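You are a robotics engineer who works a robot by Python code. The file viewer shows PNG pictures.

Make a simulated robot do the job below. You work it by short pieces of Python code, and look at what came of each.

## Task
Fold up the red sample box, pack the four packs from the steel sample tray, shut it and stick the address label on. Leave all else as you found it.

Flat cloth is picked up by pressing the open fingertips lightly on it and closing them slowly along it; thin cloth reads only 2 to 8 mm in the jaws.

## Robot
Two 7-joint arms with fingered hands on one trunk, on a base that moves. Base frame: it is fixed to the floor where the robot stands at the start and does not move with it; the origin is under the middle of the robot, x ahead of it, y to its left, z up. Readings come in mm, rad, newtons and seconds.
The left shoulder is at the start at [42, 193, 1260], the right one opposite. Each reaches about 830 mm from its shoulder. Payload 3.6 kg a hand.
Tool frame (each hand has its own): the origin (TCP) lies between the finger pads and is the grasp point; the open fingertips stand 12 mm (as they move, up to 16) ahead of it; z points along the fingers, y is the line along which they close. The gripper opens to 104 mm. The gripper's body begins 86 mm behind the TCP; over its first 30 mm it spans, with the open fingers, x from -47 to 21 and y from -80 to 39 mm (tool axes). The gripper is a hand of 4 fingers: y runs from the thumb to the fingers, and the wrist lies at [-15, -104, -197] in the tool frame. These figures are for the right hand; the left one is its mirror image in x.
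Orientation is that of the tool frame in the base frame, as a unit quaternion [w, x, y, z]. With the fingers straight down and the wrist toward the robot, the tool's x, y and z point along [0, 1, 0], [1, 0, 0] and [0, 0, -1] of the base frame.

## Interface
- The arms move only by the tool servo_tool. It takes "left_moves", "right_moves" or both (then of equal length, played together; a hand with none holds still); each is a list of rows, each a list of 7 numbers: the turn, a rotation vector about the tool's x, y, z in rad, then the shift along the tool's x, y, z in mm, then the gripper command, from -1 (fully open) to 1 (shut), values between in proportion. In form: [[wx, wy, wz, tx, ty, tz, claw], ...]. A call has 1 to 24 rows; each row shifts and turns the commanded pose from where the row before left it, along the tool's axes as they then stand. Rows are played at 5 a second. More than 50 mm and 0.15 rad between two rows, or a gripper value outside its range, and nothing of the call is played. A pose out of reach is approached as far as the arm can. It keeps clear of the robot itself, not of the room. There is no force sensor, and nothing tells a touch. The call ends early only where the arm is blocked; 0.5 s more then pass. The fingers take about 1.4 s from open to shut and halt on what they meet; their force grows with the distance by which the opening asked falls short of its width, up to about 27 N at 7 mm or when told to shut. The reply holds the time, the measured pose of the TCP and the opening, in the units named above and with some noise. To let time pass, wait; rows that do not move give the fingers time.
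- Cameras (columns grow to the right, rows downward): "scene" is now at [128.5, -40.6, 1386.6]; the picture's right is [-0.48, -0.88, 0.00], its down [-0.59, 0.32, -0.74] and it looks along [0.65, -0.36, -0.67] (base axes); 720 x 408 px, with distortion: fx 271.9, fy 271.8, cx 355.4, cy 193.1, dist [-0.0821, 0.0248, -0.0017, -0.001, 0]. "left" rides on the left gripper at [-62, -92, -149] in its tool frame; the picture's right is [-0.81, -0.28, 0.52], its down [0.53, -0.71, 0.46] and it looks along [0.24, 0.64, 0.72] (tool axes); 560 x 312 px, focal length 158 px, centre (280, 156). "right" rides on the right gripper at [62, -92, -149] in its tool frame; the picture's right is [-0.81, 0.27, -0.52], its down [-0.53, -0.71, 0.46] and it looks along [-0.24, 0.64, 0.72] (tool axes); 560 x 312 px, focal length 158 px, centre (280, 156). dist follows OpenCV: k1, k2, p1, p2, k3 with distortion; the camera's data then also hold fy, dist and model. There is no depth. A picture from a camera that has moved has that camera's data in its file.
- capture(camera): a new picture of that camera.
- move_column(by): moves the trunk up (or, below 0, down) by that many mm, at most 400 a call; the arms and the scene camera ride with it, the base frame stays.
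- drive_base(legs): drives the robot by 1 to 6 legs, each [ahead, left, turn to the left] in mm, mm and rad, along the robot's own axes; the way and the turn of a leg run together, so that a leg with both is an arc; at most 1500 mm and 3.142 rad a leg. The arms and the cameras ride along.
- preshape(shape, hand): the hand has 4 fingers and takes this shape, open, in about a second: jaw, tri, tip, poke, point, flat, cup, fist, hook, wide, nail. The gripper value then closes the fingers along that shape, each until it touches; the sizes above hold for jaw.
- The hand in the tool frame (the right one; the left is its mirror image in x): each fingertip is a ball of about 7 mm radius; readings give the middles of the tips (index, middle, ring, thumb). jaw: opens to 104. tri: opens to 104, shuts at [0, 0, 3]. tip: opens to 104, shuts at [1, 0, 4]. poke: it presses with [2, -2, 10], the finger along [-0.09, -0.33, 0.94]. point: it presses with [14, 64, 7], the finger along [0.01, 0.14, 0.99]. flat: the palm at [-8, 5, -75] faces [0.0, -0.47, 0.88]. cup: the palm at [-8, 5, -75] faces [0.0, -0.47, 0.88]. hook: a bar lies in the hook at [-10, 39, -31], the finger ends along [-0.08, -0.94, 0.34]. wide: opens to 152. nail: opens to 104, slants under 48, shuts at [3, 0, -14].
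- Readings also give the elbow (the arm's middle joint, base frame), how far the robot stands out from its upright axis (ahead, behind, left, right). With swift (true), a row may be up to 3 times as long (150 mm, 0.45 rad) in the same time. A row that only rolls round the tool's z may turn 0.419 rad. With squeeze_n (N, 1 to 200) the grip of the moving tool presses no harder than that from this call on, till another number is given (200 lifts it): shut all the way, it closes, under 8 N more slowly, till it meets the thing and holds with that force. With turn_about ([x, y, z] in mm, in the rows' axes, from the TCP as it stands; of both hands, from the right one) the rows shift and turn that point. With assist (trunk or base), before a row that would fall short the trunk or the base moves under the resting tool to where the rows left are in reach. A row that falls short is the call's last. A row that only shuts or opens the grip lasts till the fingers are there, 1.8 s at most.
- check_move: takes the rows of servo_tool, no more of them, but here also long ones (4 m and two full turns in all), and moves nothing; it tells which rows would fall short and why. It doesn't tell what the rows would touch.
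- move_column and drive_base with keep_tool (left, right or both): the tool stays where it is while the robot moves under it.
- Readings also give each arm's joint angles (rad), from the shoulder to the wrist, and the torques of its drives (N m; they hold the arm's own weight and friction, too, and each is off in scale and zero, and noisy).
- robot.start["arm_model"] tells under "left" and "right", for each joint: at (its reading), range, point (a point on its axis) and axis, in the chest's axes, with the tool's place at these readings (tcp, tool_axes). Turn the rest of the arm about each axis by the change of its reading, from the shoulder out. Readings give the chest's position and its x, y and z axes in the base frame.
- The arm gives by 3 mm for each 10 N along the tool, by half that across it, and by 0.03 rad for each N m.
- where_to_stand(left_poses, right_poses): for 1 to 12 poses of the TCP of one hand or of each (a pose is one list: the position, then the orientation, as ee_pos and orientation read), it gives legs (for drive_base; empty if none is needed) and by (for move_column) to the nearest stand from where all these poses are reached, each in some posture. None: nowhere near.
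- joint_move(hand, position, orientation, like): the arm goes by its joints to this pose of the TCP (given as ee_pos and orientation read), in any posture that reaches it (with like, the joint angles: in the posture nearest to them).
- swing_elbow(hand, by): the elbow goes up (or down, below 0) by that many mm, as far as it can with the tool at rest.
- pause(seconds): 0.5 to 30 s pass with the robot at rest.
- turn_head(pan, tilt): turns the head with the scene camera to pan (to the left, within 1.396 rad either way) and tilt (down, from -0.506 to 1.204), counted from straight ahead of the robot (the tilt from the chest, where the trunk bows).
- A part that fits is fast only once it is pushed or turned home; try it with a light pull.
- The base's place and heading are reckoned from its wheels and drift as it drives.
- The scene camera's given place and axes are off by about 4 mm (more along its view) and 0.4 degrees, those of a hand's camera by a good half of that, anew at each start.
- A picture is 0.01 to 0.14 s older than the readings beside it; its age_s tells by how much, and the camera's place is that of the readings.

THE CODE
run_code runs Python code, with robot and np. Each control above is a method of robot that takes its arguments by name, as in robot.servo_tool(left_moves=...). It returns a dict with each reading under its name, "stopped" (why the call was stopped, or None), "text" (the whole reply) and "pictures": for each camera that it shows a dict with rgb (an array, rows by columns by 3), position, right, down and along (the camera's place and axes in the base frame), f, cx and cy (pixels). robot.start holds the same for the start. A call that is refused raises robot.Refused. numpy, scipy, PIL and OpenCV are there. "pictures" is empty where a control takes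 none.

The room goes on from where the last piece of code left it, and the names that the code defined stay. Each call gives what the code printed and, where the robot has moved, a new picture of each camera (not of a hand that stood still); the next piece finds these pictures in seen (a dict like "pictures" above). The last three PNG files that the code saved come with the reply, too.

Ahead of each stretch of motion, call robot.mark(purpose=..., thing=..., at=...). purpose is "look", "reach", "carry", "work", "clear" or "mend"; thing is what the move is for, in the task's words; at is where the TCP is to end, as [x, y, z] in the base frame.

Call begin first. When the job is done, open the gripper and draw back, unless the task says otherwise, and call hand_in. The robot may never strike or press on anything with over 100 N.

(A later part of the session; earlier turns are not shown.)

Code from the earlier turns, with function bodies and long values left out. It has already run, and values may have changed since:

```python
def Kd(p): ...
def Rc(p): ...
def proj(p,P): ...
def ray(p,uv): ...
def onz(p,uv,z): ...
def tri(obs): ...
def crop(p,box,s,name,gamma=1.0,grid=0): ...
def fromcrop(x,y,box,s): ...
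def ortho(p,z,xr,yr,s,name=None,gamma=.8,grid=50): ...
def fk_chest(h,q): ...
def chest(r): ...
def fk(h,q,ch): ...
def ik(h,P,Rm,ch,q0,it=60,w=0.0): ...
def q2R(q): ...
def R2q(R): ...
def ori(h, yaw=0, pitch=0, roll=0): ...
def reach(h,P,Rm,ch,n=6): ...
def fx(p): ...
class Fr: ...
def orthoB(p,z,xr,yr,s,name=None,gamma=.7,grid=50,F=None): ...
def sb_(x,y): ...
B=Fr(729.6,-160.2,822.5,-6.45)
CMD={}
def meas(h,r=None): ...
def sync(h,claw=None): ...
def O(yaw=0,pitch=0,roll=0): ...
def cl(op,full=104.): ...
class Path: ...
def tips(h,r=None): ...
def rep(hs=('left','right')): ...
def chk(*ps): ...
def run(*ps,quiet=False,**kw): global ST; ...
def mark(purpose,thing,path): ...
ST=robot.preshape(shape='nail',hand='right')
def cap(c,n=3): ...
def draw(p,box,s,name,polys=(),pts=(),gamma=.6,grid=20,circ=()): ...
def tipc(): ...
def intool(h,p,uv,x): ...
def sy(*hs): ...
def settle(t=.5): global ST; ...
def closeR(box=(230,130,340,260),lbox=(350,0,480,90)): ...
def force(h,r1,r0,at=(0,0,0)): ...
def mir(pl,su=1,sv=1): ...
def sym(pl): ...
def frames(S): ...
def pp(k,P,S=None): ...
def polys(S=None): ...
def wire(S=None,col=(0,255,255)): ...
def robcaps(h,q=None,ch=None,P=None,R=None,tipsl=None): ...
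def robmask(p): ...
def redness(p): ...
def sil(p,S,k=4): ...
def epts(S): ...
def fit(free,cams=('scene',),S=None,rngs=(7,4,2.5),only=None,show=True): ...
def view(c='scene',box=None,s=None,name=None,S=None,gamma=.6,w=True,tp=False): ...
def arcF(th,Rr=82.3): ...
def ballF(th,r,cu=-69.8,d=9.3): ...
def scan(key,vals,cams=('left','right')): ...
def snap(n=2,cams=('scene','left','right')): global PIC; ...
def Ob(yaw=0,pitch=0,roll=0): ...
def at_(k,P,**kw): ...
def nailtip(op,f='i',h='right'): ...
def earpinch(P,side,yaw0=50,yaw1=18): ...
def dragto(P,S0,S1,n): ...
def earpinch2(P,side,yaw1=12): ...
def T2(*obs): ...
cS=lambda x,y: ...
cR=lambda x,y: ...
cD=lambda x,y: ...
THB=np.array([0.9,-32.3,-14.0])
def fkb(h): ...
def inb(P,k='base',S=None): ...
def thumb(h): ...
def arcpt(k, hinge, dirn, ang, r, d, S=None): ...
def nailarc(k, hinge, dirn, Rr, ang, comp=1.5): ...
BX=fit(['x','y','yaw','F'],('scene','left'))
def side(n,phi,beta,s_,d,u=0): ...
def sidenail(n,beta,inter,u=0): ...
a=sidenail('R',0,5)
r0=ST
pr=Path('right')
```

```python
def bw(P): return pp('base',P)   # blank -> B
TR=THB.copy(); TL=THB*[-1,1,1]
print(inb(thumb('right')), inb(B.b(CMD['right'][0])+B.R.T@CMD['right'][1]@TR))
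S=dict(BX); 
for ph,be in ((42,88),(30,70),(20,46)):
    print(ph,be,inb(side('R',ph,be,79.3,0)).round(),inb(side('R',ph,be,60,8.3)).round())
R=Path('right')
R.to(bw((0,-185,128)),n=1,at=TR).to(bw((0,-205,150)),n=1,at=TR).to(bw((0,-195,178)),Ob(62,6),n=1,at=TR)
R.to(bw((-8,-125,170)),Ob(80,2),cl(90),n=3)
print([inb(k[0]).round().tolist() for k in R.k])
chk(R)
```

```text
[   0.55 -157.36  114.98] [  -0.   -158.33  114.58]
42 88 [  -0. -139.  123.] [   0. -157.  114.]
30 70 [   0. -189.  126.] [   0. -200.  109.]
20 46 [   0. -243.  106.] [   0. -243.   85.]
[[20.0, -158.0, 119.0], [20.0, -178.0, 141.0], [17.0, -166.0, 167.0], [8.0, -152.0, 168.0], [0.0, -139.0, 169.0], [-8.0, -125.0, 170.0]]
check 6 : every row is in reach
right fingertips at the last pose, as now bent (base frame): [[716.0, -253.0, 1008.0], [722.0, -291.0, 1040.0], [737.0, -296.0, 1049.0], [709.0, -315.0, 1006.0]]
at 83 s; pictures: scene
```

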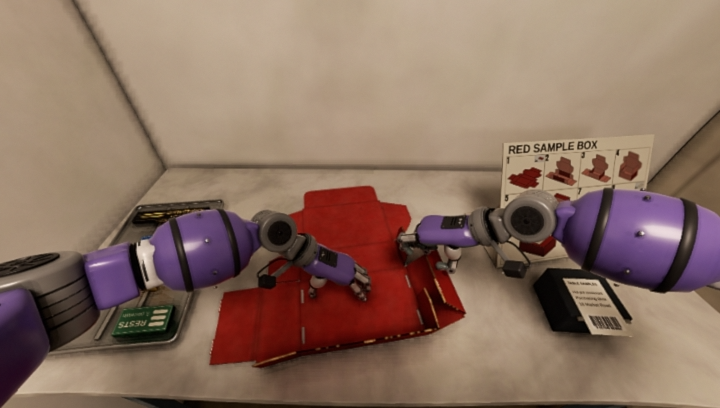

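```python
mark('clear','right side wall of the red sample box',R)
run(R,quiet=True)
ST=robot.preshape(shape='jaw',hand='right'); CMD['right'][2]=-1
rep()
snap(2)
BX.update(sR=20,bR=23,iR=23)
S=fit(['x','y','yaw','sR','iR','F','eFL'],('scene','right'),rngs=(9,5,2.5))
view('scene',S=S,tp=True); view('right',S=S,tp=True); view('left',S=S,tp=True)
```

```text
t 86.0 stopped None chest [326.4, -114.0, 1265.3]
left tcp [ 5.82 44.64 11.3 ] err [ 2.82 -1.36  9.3 ] rot [-0.71 -0.21 -0.43] op 91.4 jaw
   tips [[-0.8, -11.0, 9.1], [16.6, -10.5, 8.6], [33.1, -10.6, 12.8], [6.0, 99.8, 7.9]] 
   local [[-6.2, 55.6, 3.8], [11.2, 54.9, 4.4], [27.7, 55.0, 0.2], [-0.2, -55.2, 1.8]] 
   q [1.297, 0.63, -1.454, 1.534, 1.637, -0.833, -0.932] tq [7.88, 3.03, 2.44, 0.63, -0.74, 0.0, 0.12] elbow [-168.  359.  290.]
right tcp [  -0.95 -125.1   170.7 ] err [ 0.62  0.69 -0.6 ] rot [ 0.07 -0.11 -0.04] op 101.1 jaw
   tips [[-6.6, -70.5, 169.0], [10.2, -72.5, 167.7], [26.8, -73.0, 170.0], [-0.9, -184.8, 167.1]] 
   local [[5.6, 54.5, 3.7], [-11.2, 52.5, 4.9], [-27.8, 52.0, 2.6], [0.0, -59.8, 1.4]] 
   q [1.665, 1.016, -1.515, 1.862, 1.929, -0.986, -0.883] tq [8.65, 2.4, 5.1, 1.78, 0.54, 0.42, 0.13] elbow [-192. -440.  396.]
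{'x': -16.4, 'y': -1.0, 'yaw': 10.0, 'sR': 13.3, 'iR': 10.9, 'F': 75.5, 'eFL': -8.0} n [267, 147] med 0.43
at 86 s; pictures: scene, right, s.png, r.png, l.png
```

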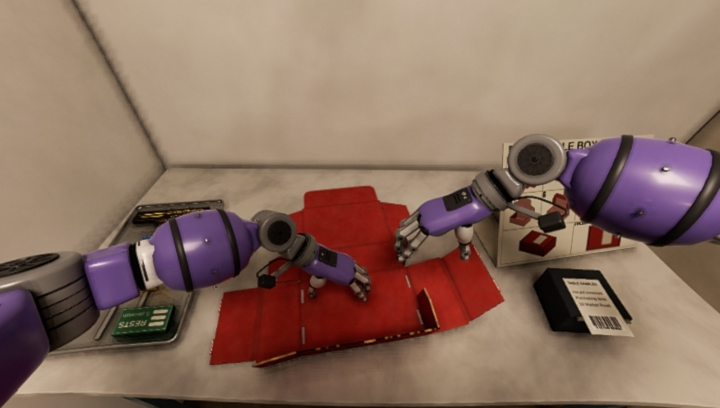

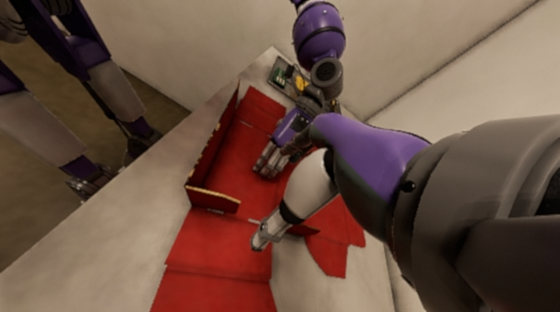

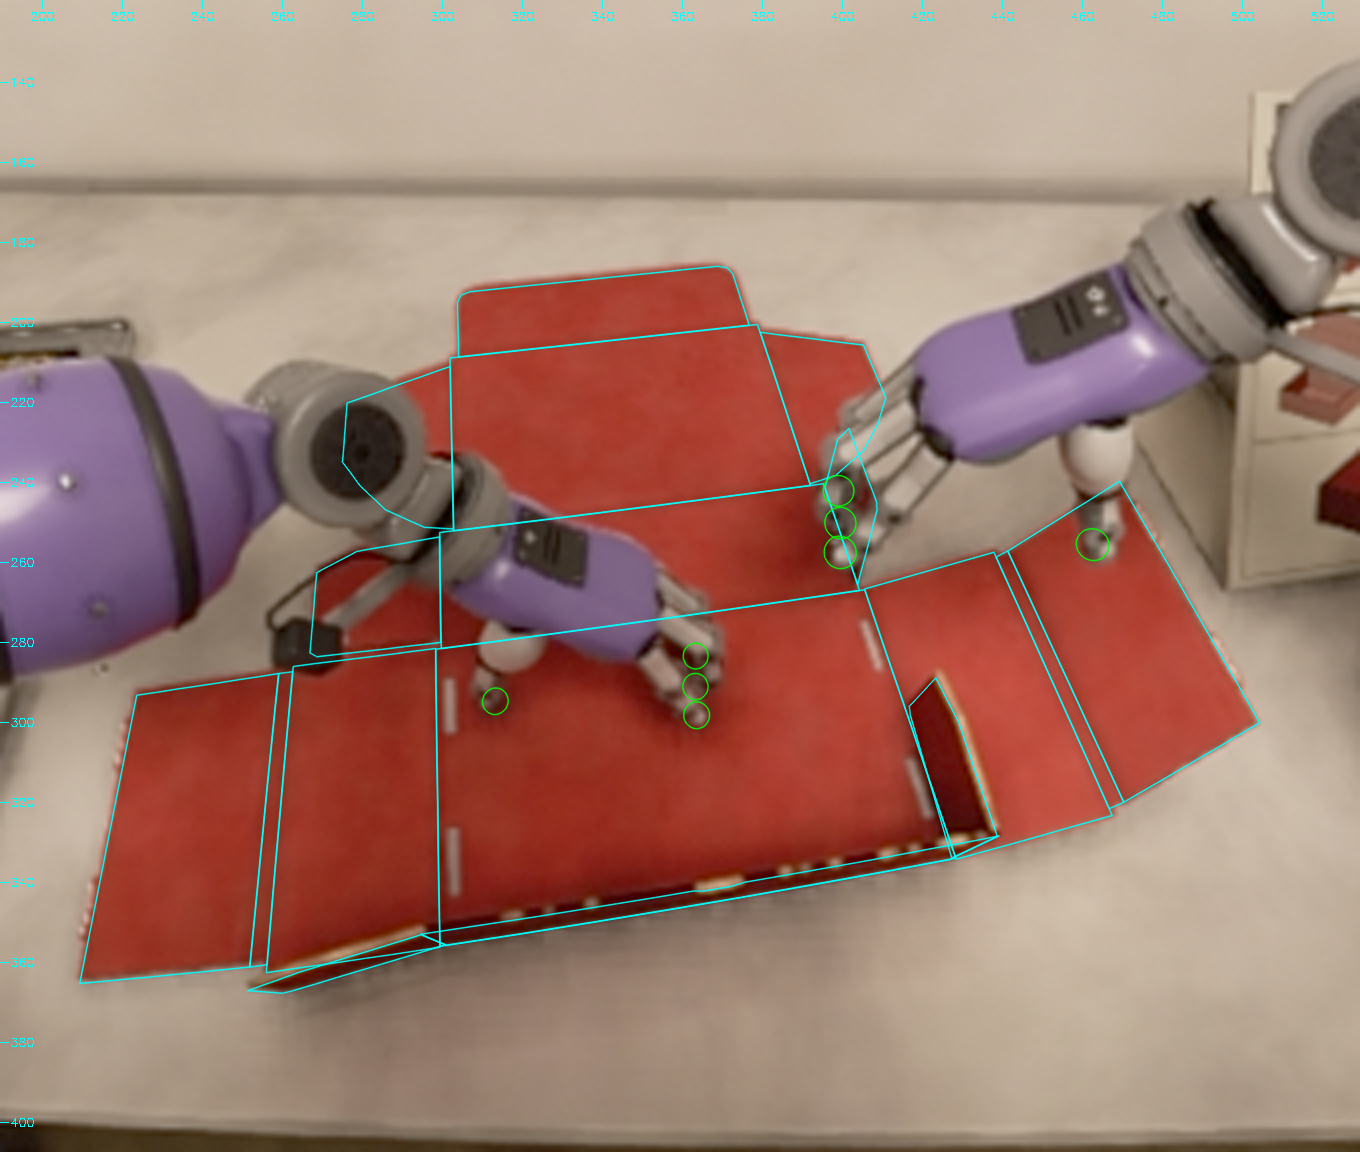

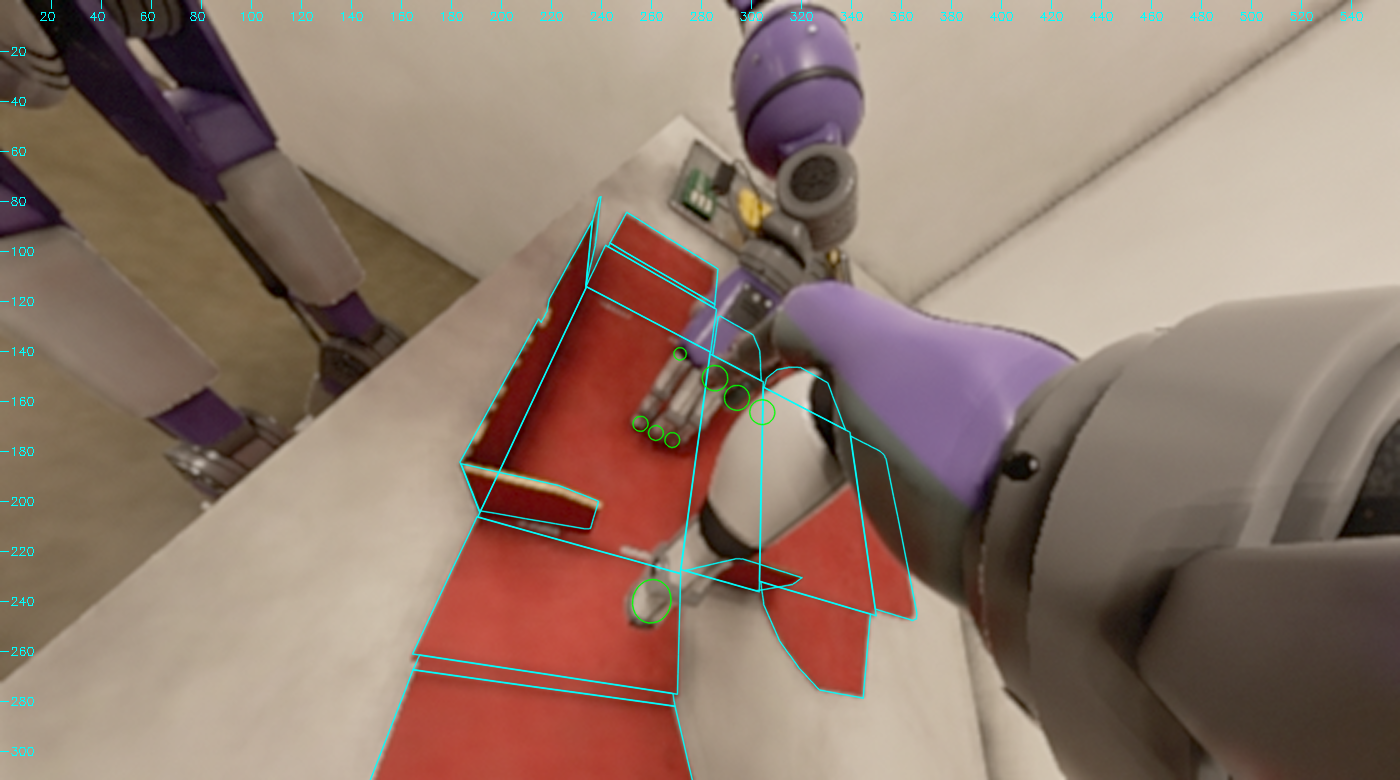

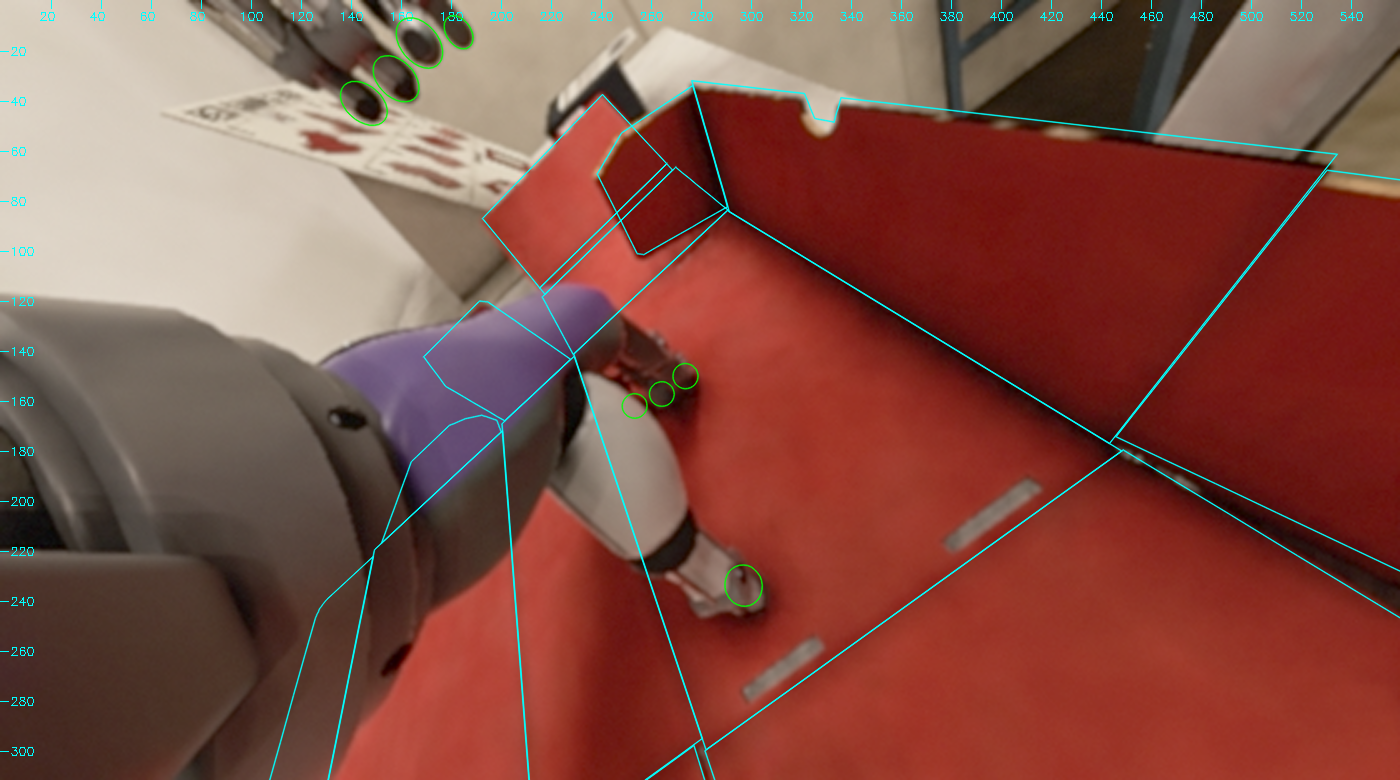

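```python
BX.update(S); BX['bR']=BX['iR']=(S['bR']+S['iR'])/2
IT=nailtip(104,'i','left'); k='eFL'
start=at_(k,(-81-30,125.3+60,-8.3-22),eFL=-8)
print(start,inb(start))
L=Path('left'); R=Path('right')
L.by((0,4,38),n=1,c=-1).by((-4,18,42),n=1)
L.to(start+[18,0,100],Ob(-45,3),at=IT,n=8)
L.smooth(2,1)
R.wait(2).to(bw((-8,-52,110)),Ob(90,1),cl(96),n=4).to(bw((-8,-46,35)),n=2).to(bw((-8,-46,14)),n=1).to(bw((-8,-46,6)),n=1).to(bw((-8,-46,0.7)),n=1)
R.smooth(1,2,8)
for a,b in zip(L.padto(len(R.k)).k,R.k): print(inb(a[0]).round(),inb(b[0]).round())
chk(L,R)
```

```text
[-171.36  155.08   20.74] [-125.65  180.5    19.44]
[28. 47. 39.] [  -7. -126.  170.]
[19. 67. 67.] [  -7. -126.  170.]
[ 3. 87. 83.] [  -7. -107.  155.]
[-18. 108.  90.] [ -8. -89. 140.]
[-40. 129.  95.] [ -8. -70. 125.]
[-62. 148. 100.] [ -8. -56. 104.]
[-84. 167. 104.] [ -8. -49.  72.]
[-106.  185.  109.] [ -8. -46.  35.]
[-127.  202.  114.] [ -8. -46.  14.]
[-148.  219.  119.] [ -8. -46.   6.]
[-148.  219.  119.] [ -8. -46.   1.]
check 11 : left hand would fall short: row 8, 9, 10 (row 8: joint 4 at its end (1 is at the shoulder); short by 14.0 mm and 0.052 rad; the last pose is in reach with the trunk moved by -400.0 mm; with assist the robot looks for a place from which the rows are in reach)
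left fingertips at the last pose, as now bent (base frame): [[589.0, 10.0, 942.0], [600.0, 22.0, 942.0], [612.0, 35.0, 946.0], [510.0, 88.0, 938.0]]
right fingertips at the last pose, as now bent (base frame): [[699.0, -150.0, 821.0], [716.0, -151.0, 820.0], [733.0, -151.0, 823.0], [712.0, -264.0, 821.0]]
at 86 s; pictures: scene
```

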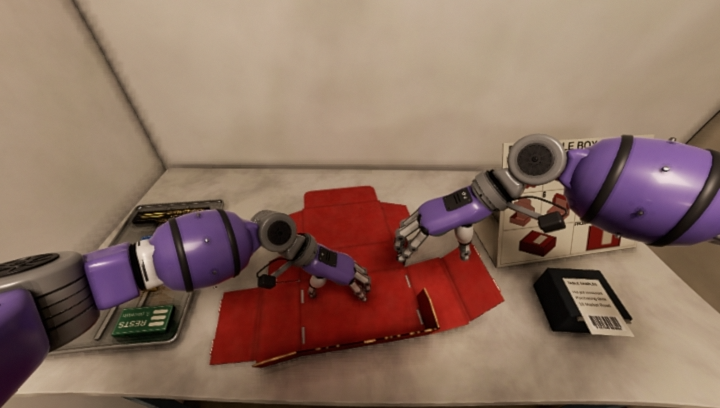

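```python
L=Path('left'); R=Path('right')
L.by((0,4,30),n=1,c=-1).by((-4,24,26),n=1)
L.to(bw((-45,195,70)),Ob(-70,3),at=IT,n=7)
L.smooth(2,1)
R.wait(1).to(bw((-8,-52,110)),Ob(90,1),cl(96),n=3).to(bw((-8,-46,35)),n=2).to(bw((-8,-46,14)),n=1).to(bw((-8,-46,6)),n=1).to(bw((-8,-46,0.7)),n=1)
R.smooth(1,1,6)
for a,b in zip(L.padto(len(R.k)).k,R.k): print(inb(a[0]).round(),inb(b[0]).round())
import copy
L2=copy.deepcopy(L)
def frontearL(P):
    k='eFL'
    P.to(bw((-85,220,55)),Ob(-70,3),at=IT,n=2).to(bw((-118,217,38)),at=IT,n=1).to(bw((-122,192,24)),Ob(-68,3),at=IT,n=1)
    for a,r_,F_,y in ((-8,30,76,66),(8,30,76,64),(24,30,80,60),(40,31,83,55),(56,35,84,49),(72,42,83,43),(86,50,80,36)):
        P.to(at_(k,(-81-r_,125.3+60,-8.3),**{k:a,'F':F_}),Ob(-y,3),n=1,at=IT)
    return P
frontearL(L2); n1=len(L2.k); earpinch2(L2,'L')
for i,kk in enumerate(L2.k):
    w=kk[0]+kk[1]@np.array([15,-104,-197]); print(i,inb(kk[0]).round(),np.linalg.norm(w-[-385,192,437]).round())
t=chk(L2)
```

```text
[28. 47. 31.] [  -7. -126.  170.]
[23. 72. 48.] [  -7. -101.  150.]
[14. 98. 57.] [ -8. -77. 130.]
[  2. 124.  60.] [ -8. -57. 106.]
[-11. 149.  62.] [ -8. -49.  72.]
[-24. 175.  64.] [ -8. -46.  35.]
[-38. 200.  66.] [ -8. -46.  14.]
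[-51. 225.  67.] [ -8. -46.   6.]
[-64. 250.  69.] [ -8. -46.   1.]
0 [28. 47. 31.] 456.0
1 [23. 72. 48.] 439.0
2 [14. 98. 57.] 416.0
3 [  2. 124.  60.] 394.0
4 [-11. 149.  62.] 374.0
5 [-24. 175.  64.] 356.0
6 [-38. 200.  66.] 340.0
7 [-51. 225.  67.] 327.0
8 [-64. 250.  69.] 317.0
9 [-84. 262.  62.] 311.0
10 [-104.  275.   54.] 307.0
11 [-137.  272.   37.] 297.0
12 [-142.  246.   23.] 291.0
13 [-127.  237.   24.] 294.0
14 [-112.  238.   28.] 297.0
15 [-97. 234.  32.] 297.0
16 [-85. 225.  34.] 294.0
17 [-77. 210.  39.] 284.0
18 [-73. 192.  48.] 270.0
19 [-77. 173.  59.] 251.0
20 [-93. 150.  66.] 231.0
21 [-103.  129.   68.] 226.0
22 [-114.  112.   68.] 230.0
23 [-109.  106.   61.] 241.0
24 [-105.  100.   59.] 247.0
25 [-101.   95.   55.] 254.0
26 [-96.  92.  48.] 263.0
27 [-92.  88.  48.] 266.0
28 [-91.  82.  48.] 270.0
29 [-91.  82.  48.] 270.0
30 [-91.  82.  48.] 270.0
31 [-91.  82.  48.] 270.0
32 [-91.  82.  48.] 270.0
check 33 : left hand would fall short: row 16, 17, 18 (row 16: joint 4 at its end (1 is at the shoulder); short by 38.0 mm and 0.209 rad; another posture of the arm reaches the last pose; with assist the robot looks for a place from which the rows are in reach)
left fingertips at the last pose, as now bent (base frame): [[671.0, -97.0, 877.0], [673.0, -80.0, 877.0], [675.0, -63.0, 881.0], [563.0, -75.0, 862.0]]
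at 86 s; pictures: scene
```

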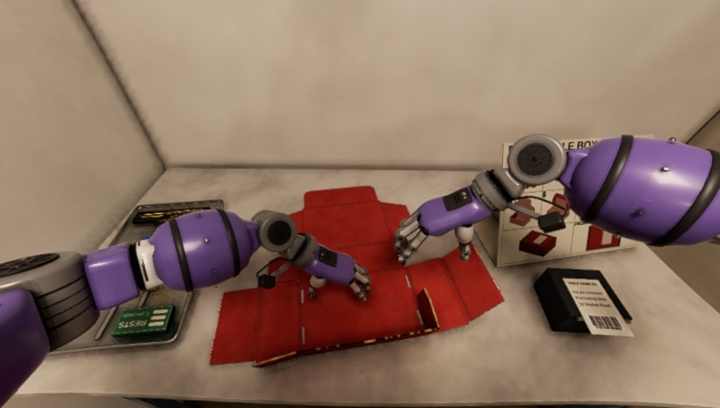

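```python
c0=np.array(ST['chest position'])
robot.mark(purpose='clear',thing='base of the red sample box',at=[float(x) for x in (CMD['left'][0]+[0,0,55]).round()])
ST=robot.move_column(by=50,keep_tool='right')
print(ST['text'][:600])
print(np.array(ST['chest position'])-c0)
rep()
for h in ('left','right'): print(h,fkb(h),B.b(meas(h)[0]),B.b(CMD[h][0]))
```

```text
time: 87.5
left_ee_pos: [736.6, -115.4, 873.8]
left_orientation: [0.012, 0.998, -0.058, -0.003]
left_opening: 96.3
left_shape: jaw
left_fingertips: [[-6.2, 55.6, 3.8], [11.2, 54.9, 4.4], [27.7, 55.0, 0.2], [1.0, -56.2, 2.9]]
left_joint angles: [0.871, 0.461, -0.993, 1.339, 1.415, -1.131, -1.058]
left_joint torques: [15.31, 2.23, 4.01, 4.88, 0.61, 0.36, 0.13]
left_elbow: [546.8, 175.3, 1108.0]
right_ee_pos: [714.3, -286.1, 991.7]
right_orientation: [0.001, 0.056, 0.998, 0.019]
right_opening: 103.0
right_shape: jaw
right_fingertips: [[5.6, 54.5, 3.7], [-11.0, 58.4, 3.9], [-26.9, 59.7, 0.7], [0.0
[-35.4   3.5  47.4]
t 87.5 stopped None chest [291.0, -110.5, 1312.7]
left tcp [ 1.92 45.3  51.3 ] err [-1.08 -0.7  49.3 ] rot [-0.39  0.26 -0.2 ] op 96.3 jaw
   tips [[-4.5, -10.4, 48.9], [12.9, -9.7, 48.2], [29.4, -9.8, 52.3], [3.1, 101.4, 47.0]] 
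   local [[-6.2, 55.6, 3.8], [11.2, 54.9, 4.4], [27.7, 55.0, 0.2], [1.0, -56.2, 2.9]] 
   q [0.871, 0.461, -0.993, 1.339, 1.415, -1.131, -1.058] tq [15.31, 2.23, 4.01, 4.88, 0.61, 0.36, 0.13] elbow [-219.  313.  286.]
right tcp [  -1.06 -126.82  169.2 ] err [ 0.51 -1.03 -2.1 ] rot [ 0.18  0.01 -0.04] op 103.0 jaw
   tips [[-6.7, -72.2, 167.6], [9.9, -68.3, 167.5], [25.8, -67.1, 170.8], [-1.0, -186.5, 165.5]] 
   local [[5.6, 54.5, 3.7], [-11.0, 58.4, 3.9], [-26.9, 59.7, 0.7], [0.0, -59.8, 1.4]] 
   q [1.436, 0.897, -1.593, 1.635, 1.983, -0.929, -1.054] tq [10.23, 2.99, 5.21, 2.09, 0.46, 0.28, 0.16] elbow [-206. -415.  430.]
left [ 3.23 45.87 51.63] [ 1.92 45.3  51.3 ] [ 3. 46.  2.]
right [  -0.3  -126.37  168.6 ] [  -1.06 -126.82  169.2 ] [  -1.57 -125.79  171.3 ]
at 87 s; pictures: scene, left
```

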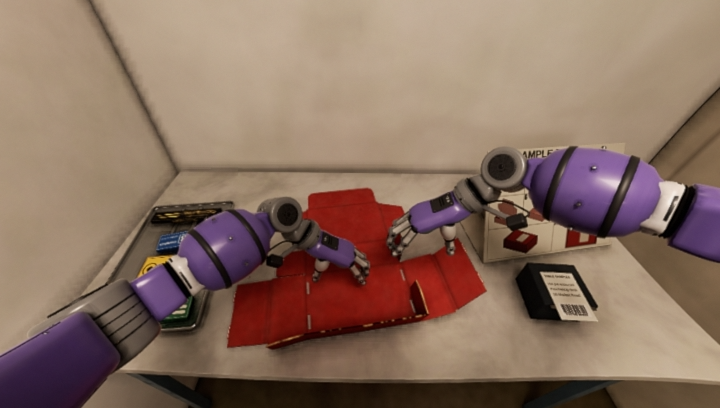

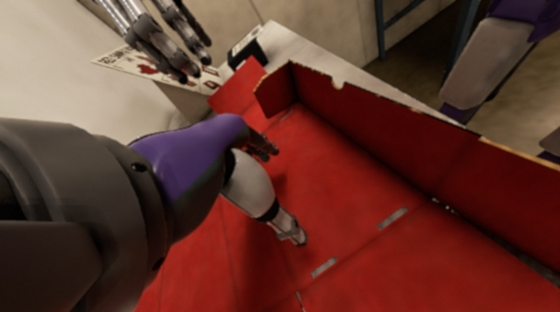

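```python
CMD['left'][0]=B.w([3,46,52.]); CMD['right'][0]=B.w([-1,-126.3,169.8])
snap(3)
S=fit(['x','y','yaw','sR','iR','F','eFL'],('scene',),rngs=(5,3,2.5))
S2_=fit(['x','y','yaw','sR','iR','F','eFL'],('left','right'),rngs=(5,3,2.5))
view('scene',S=S,tp=True,box=(200,130,520,380))
L=Path('left'); R=Path('right')
L.to(bw((-45,195,70)),Ob(-65,3),c=-1,at=IT,n=6,ease=True)
R.to(bw((-8,-52,110)),Ob(90,1),cl(96),n=3).to(bw((-8,-46,35)),n=2).to(bw((-8,-46,14)),n=1).to(bw((-8,-46,6)),n=1).to(bw((-8,-46,0.7)),n=1)
R.smooth(1,0,5)
for a,b in zip(L.padto(len(R.k)).k,R.k): print(inb(a[0]).round(),inb(b[0]).round())
def frontearL(P):
    k='eFL'
    P.to(bw((-85,220,55)),Ob(-62,3),at=IT,n=2).to(bw((-118,217,38)),Ob(-58,3),at=IT,n=1).to(bw((-122,192,24)),Ob(-55,3),at=IT,n=1)
    for a,r_,F_,y in ((-8,30,76,52),(8,30,76,49),(24,30,80,47),(40,31,83,45),(56,35,84,43),(72,42,83,40),(86,50,80,36)):
        P.to(at_(k,(-81-r_,125.3+60,-8.3),**{k:a,'F':F_}),Ob(-y,3),n=1,at=IT)
    return P
L2=copy.deepcopy(L); frontearL(L2); earpinch2(L2,'L')
t=chk(L2); t=chk(L,R)
```

```text
{'x': -16.5, 'y': 0.4, 'yaw': 9.7, 'sR': 14.6, 'iR': 15.2, 'F': 77.1, 'eFL': -8.7} n [252] med 0.28
{'x': -16.7, 'y': -2.9, 'yaw': 10.2, 'sR': 14.4, 'iR': 15.0, 'F': 77.5, 'eFL': -8.9} n [64, 151] med 0.46
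[15. 70. 53.] [  -7. -101.  149.]
[ -1. 105.  56.] [ -8. -77. 129.]
[-21. 148.  60.] [ -8. -57. 106.]
[-41. 190.  64.] [ -8. -49.  72.]
[-57. 223.  67.] [ -8. -46.  35.]
[-68. 248.  69.] [ -8. -46.  14.]
[-68. 248.  69.] [ -8. -46.   6.]
[-68. 248.  69.] [ -8. -46.   1.]
check 32 : every row is in reach
left fingertips at the last pose, as now bent (base frame): [[671.0, -97.0, 877.0], [673.0, -80.0, 877.0], [675.0, -64.0, 881.0], [563.0, -75.0, 861.0]]
check 8 : every row is in reach
left fingertips at the last pose, as now bent (base frame): [[651.0, 33.0, 892.0], [665.0, 41.0, 892.0], [680.0, 49.0, 896.0], [603.0, 133.0, 887.0]]
right fingertips at the last pose, as now bent (base frame): [[698.0, -151.0, 823.0], [715.0, -146.0, 823.0], [731.0, -144.0, 827.0], [711.0, -265.0, 823.0]]
at 87 s; pictures: scene, s.png
```

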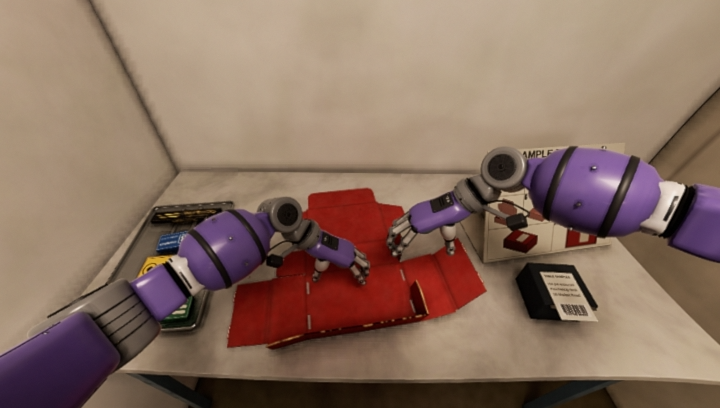

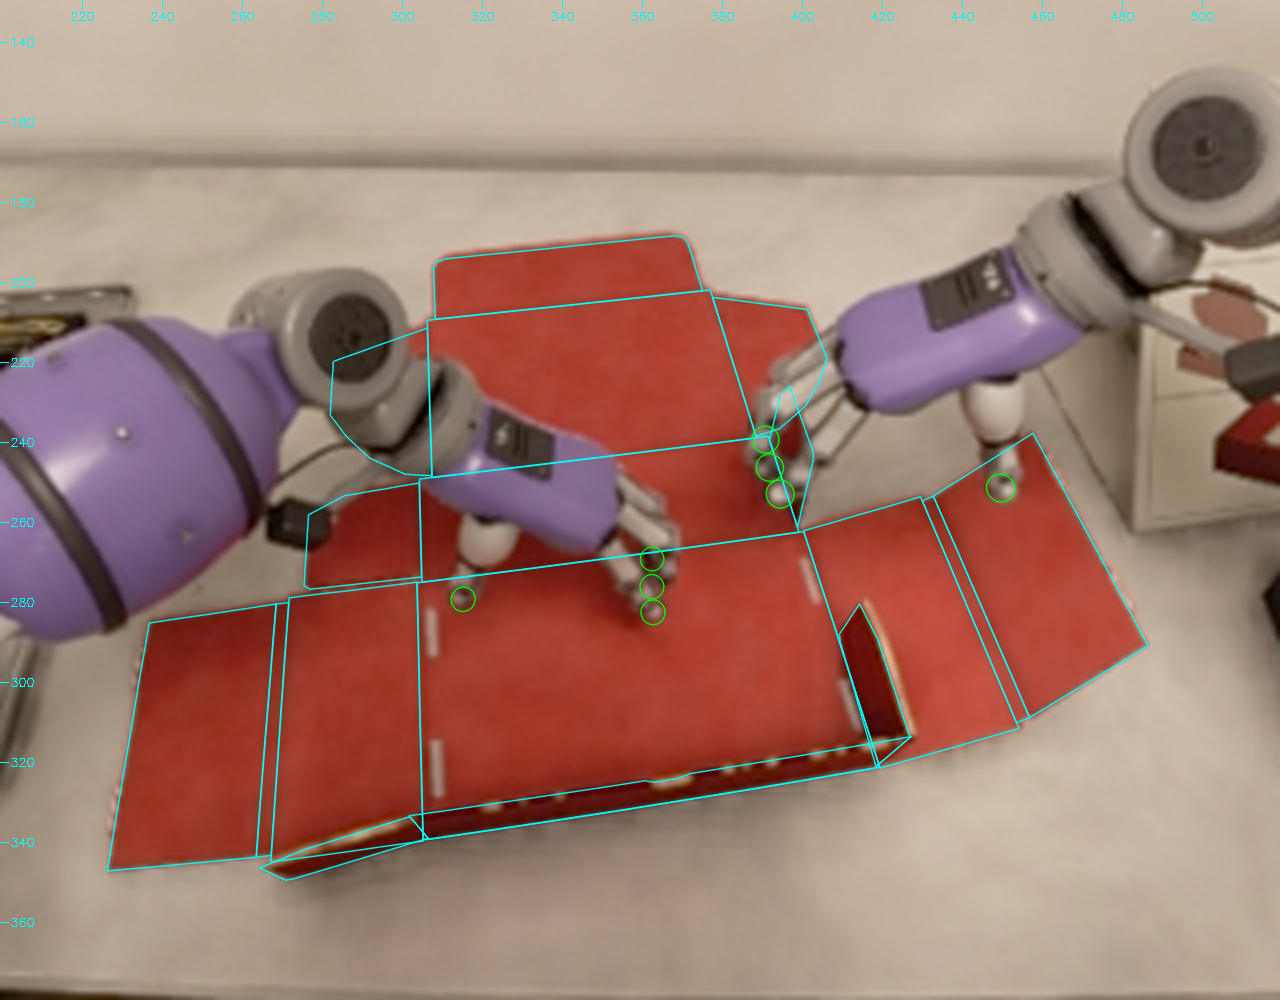

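```python
BX.update(x=-16.5,y=-1.0,yaw=10.0,sR=14.4,bR=16,iR=16,F=76.5,eFL=-8.8)
mark('reach','base and front-left ear of the red sample box',L)
run(L,R,quiet=True)
ST=robot.preshape(shape='nail',hand='left'); CMD['left'][2]=-1
rep()
snap(2)
S=fit(['x','y','yaw','F','eFL'],('scene','left','right'),rngs=(5,3,2.5))
view('scene',S=S,tp=True,box=(170,130,520,380)); view('left',S=S,tp=True); view('right',S=S,tp=True)
```

```text
t 91.2 stopped None chest [288.0, -109.6, 1315.9]
left tcp [-125.85  231.93   69.8 ] err [ 0.67  0.47 -0.67] rot [ 0.02  0.06 -0.25] op 99.3 nail
   tips [[-93.1, 182.5, 70.9], [-121.2, 241.4, 115.1], [-110.8, 254.9, 118.3], [-159.5, 281.2, 64.8]] 
   local [[-1.2, 59.3, 2.0], [9.2, -2.8, -45.5], [25.4, -7.8, -49.0], [0.4, -59.8, 1.9]] 
   q [0.257, 1.262, -0.749, 2.033, 1.319, -0.552, -0.494] tq [7.01, 14.88, 4.16, 3.39, 0.24, 0.63, 0.14] elbow [-396.  485.  378.]
right tcp [-17.15 -46.82   9.6 ] err [-0.85  0.82  7.6 ] rot [ 0.77 -0.27  0.15] op 94.2 jaw
   tips [[-32.2, 5.9, 7.5], [-15.9, 8.8, 7.8], [0.1, 13.1, 11.3], [-7.0, -102.4, 5.8]] 
   local [[5.6, 54.5, 3.7], [-11.0, 54.5, 3.5], [-27.5, 56.0, 0.2], [-0.2, -56.6, 2.1]] 
   q [1.15, 0.532, -1.621, 1.241, 1.948, -0.82, -1.368] tq [6.08, 2.09, 0.38, -1.35, -1.34, 1.07, -0.13] elbow [-178. -321.  339.]
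{'x': -15.4, 'y': -2.1, 'yaw': 10.1, 'F': 76.3, 'eFL': -7.9} n [262, 165, 119] med 0.4
at 91 s; pictures: scene, right, left, s.png, l.png, r.png
```

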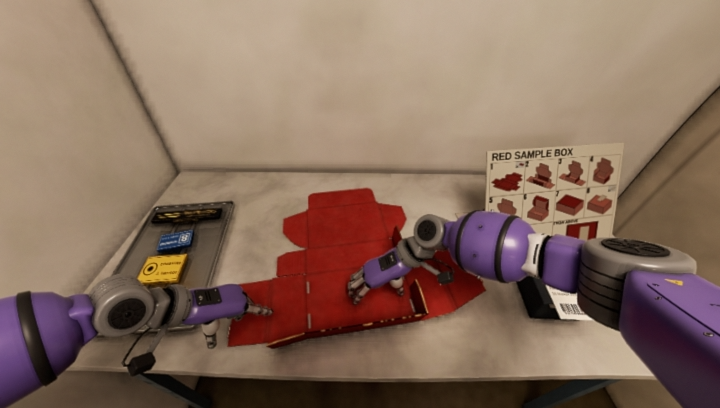

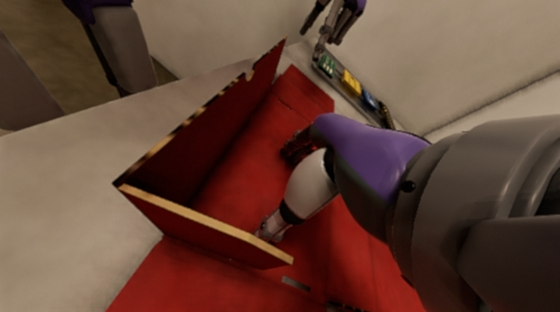

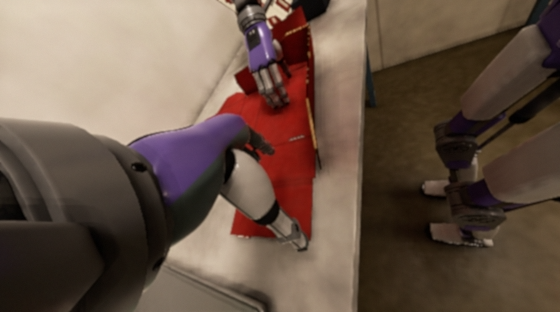

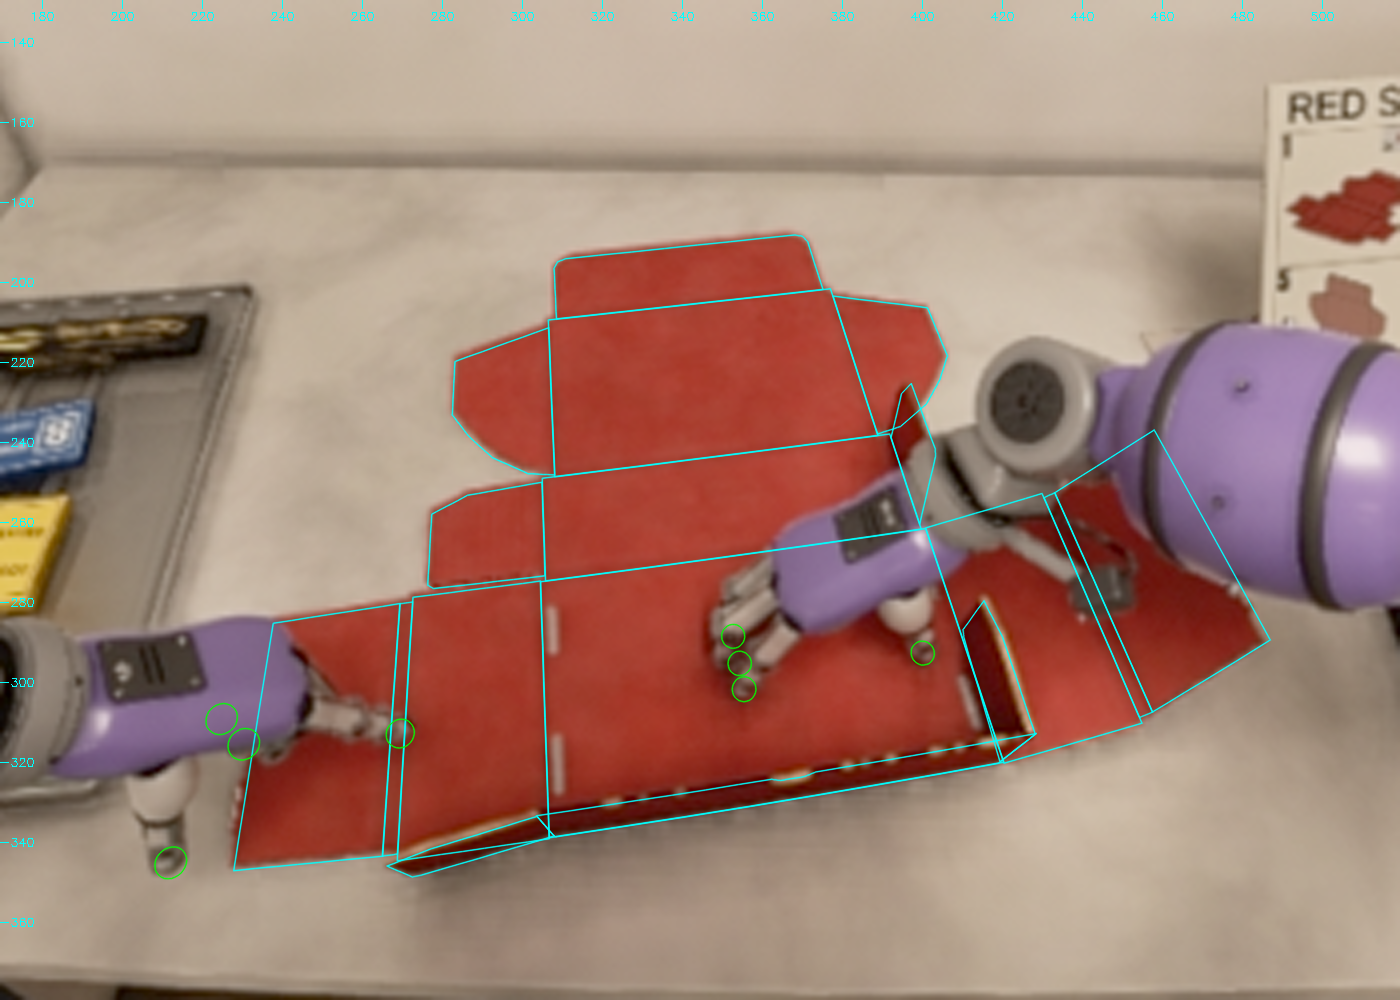

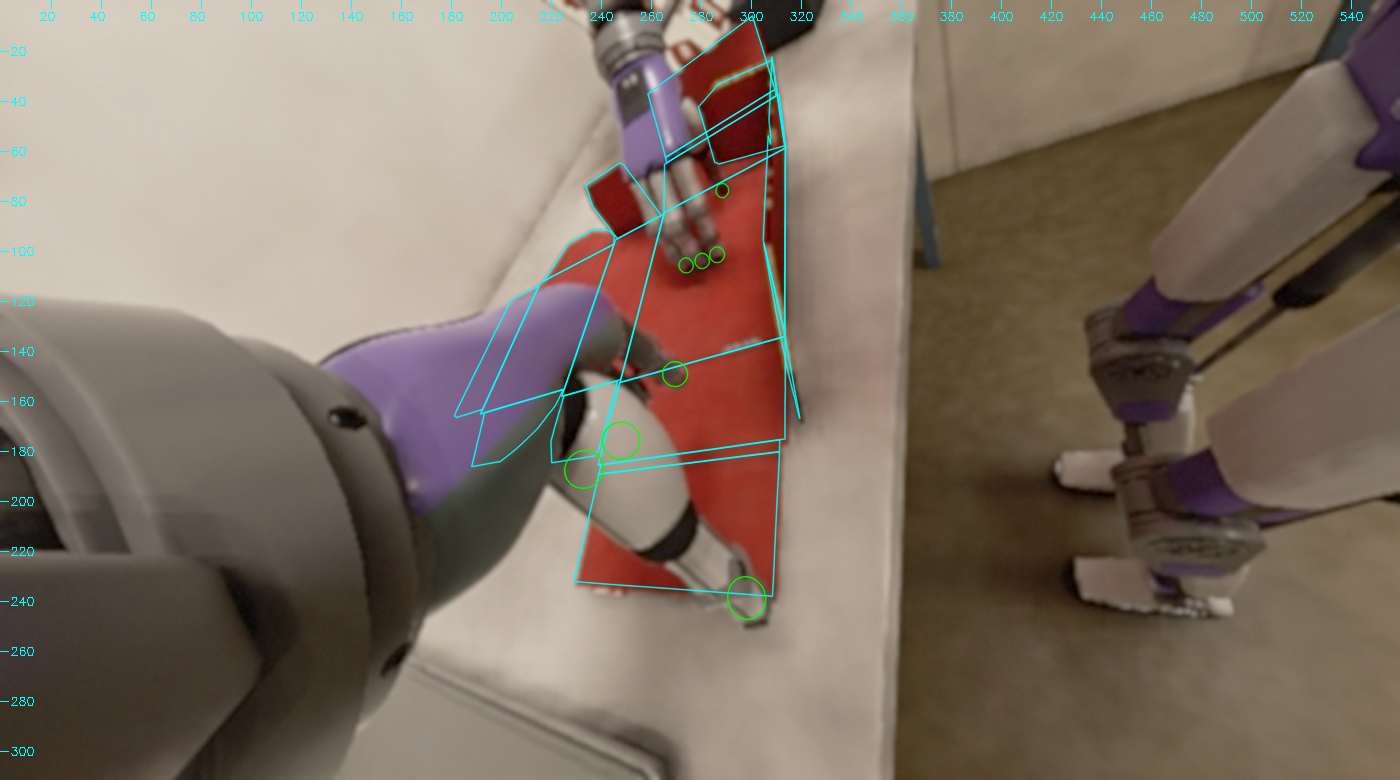

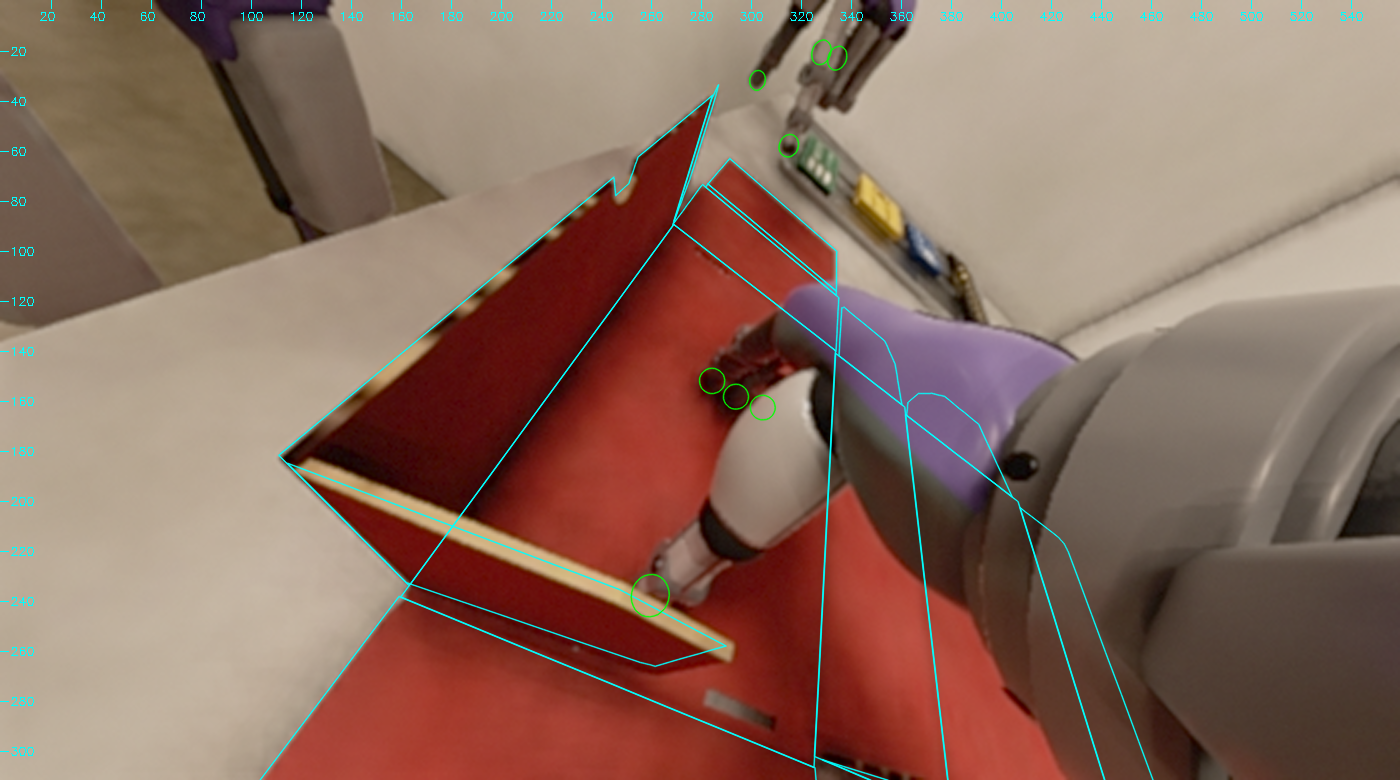

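```python
BX.update(x=-16,y=-1.6,yaw=10.05,F=76.3,eFL=-8)
L=Path('left'); frontearL(L); earpinch2(L,'L')
t=chk(L)
if 'every row' in t:
    mark('work','front-left ear of the red sample box',L)
    run(L)
    snap(2); BX['eFL']=172
    view('scene',tp=True,box=(170,130,520,380)); view('left',tp=True); view('right',tp=True)
```

```text
check 24 : every row is in reach
left fingertips at the last pose, as now bent (base frame): [[676.0, -94.0, 880.0], [609.0, -74.0, 917.0], [606.0, -57.0, 921.0], [560.0, -75.0, 861.0]]
t 96.8 stopped None chest [287.9, -108.9, 1313.3]
left tcp [-119.16   64.12   51.3 ] err [-0.3   0.87  1.79] rot [-0.07  0.13 -0.07] op 42.2 nail
   tips [[-102.2, 61.2, 49.0], [-129.7, 73.2, 106.8], [-135.5, 90.1, 111.5], [-127.0, 60.0, 69.1]] 
   local [[-2.3, 16.5, 4.9], [8.6, -2.2, -56.5], [25.3, -7.7, -62.2], [-4.4, -4.9, -18.8]] 
   q [-0.045, 0.349, -0.703, 2.178, -0.396, -1.216, 0.775] tq [3.74, -0.14, 1.18, 6.87, -0.1, 1.0, 0.23] elbow [-459.  281.  189.]
at 97 s; pictures: scene, left, s.png, l.png, r.png
```

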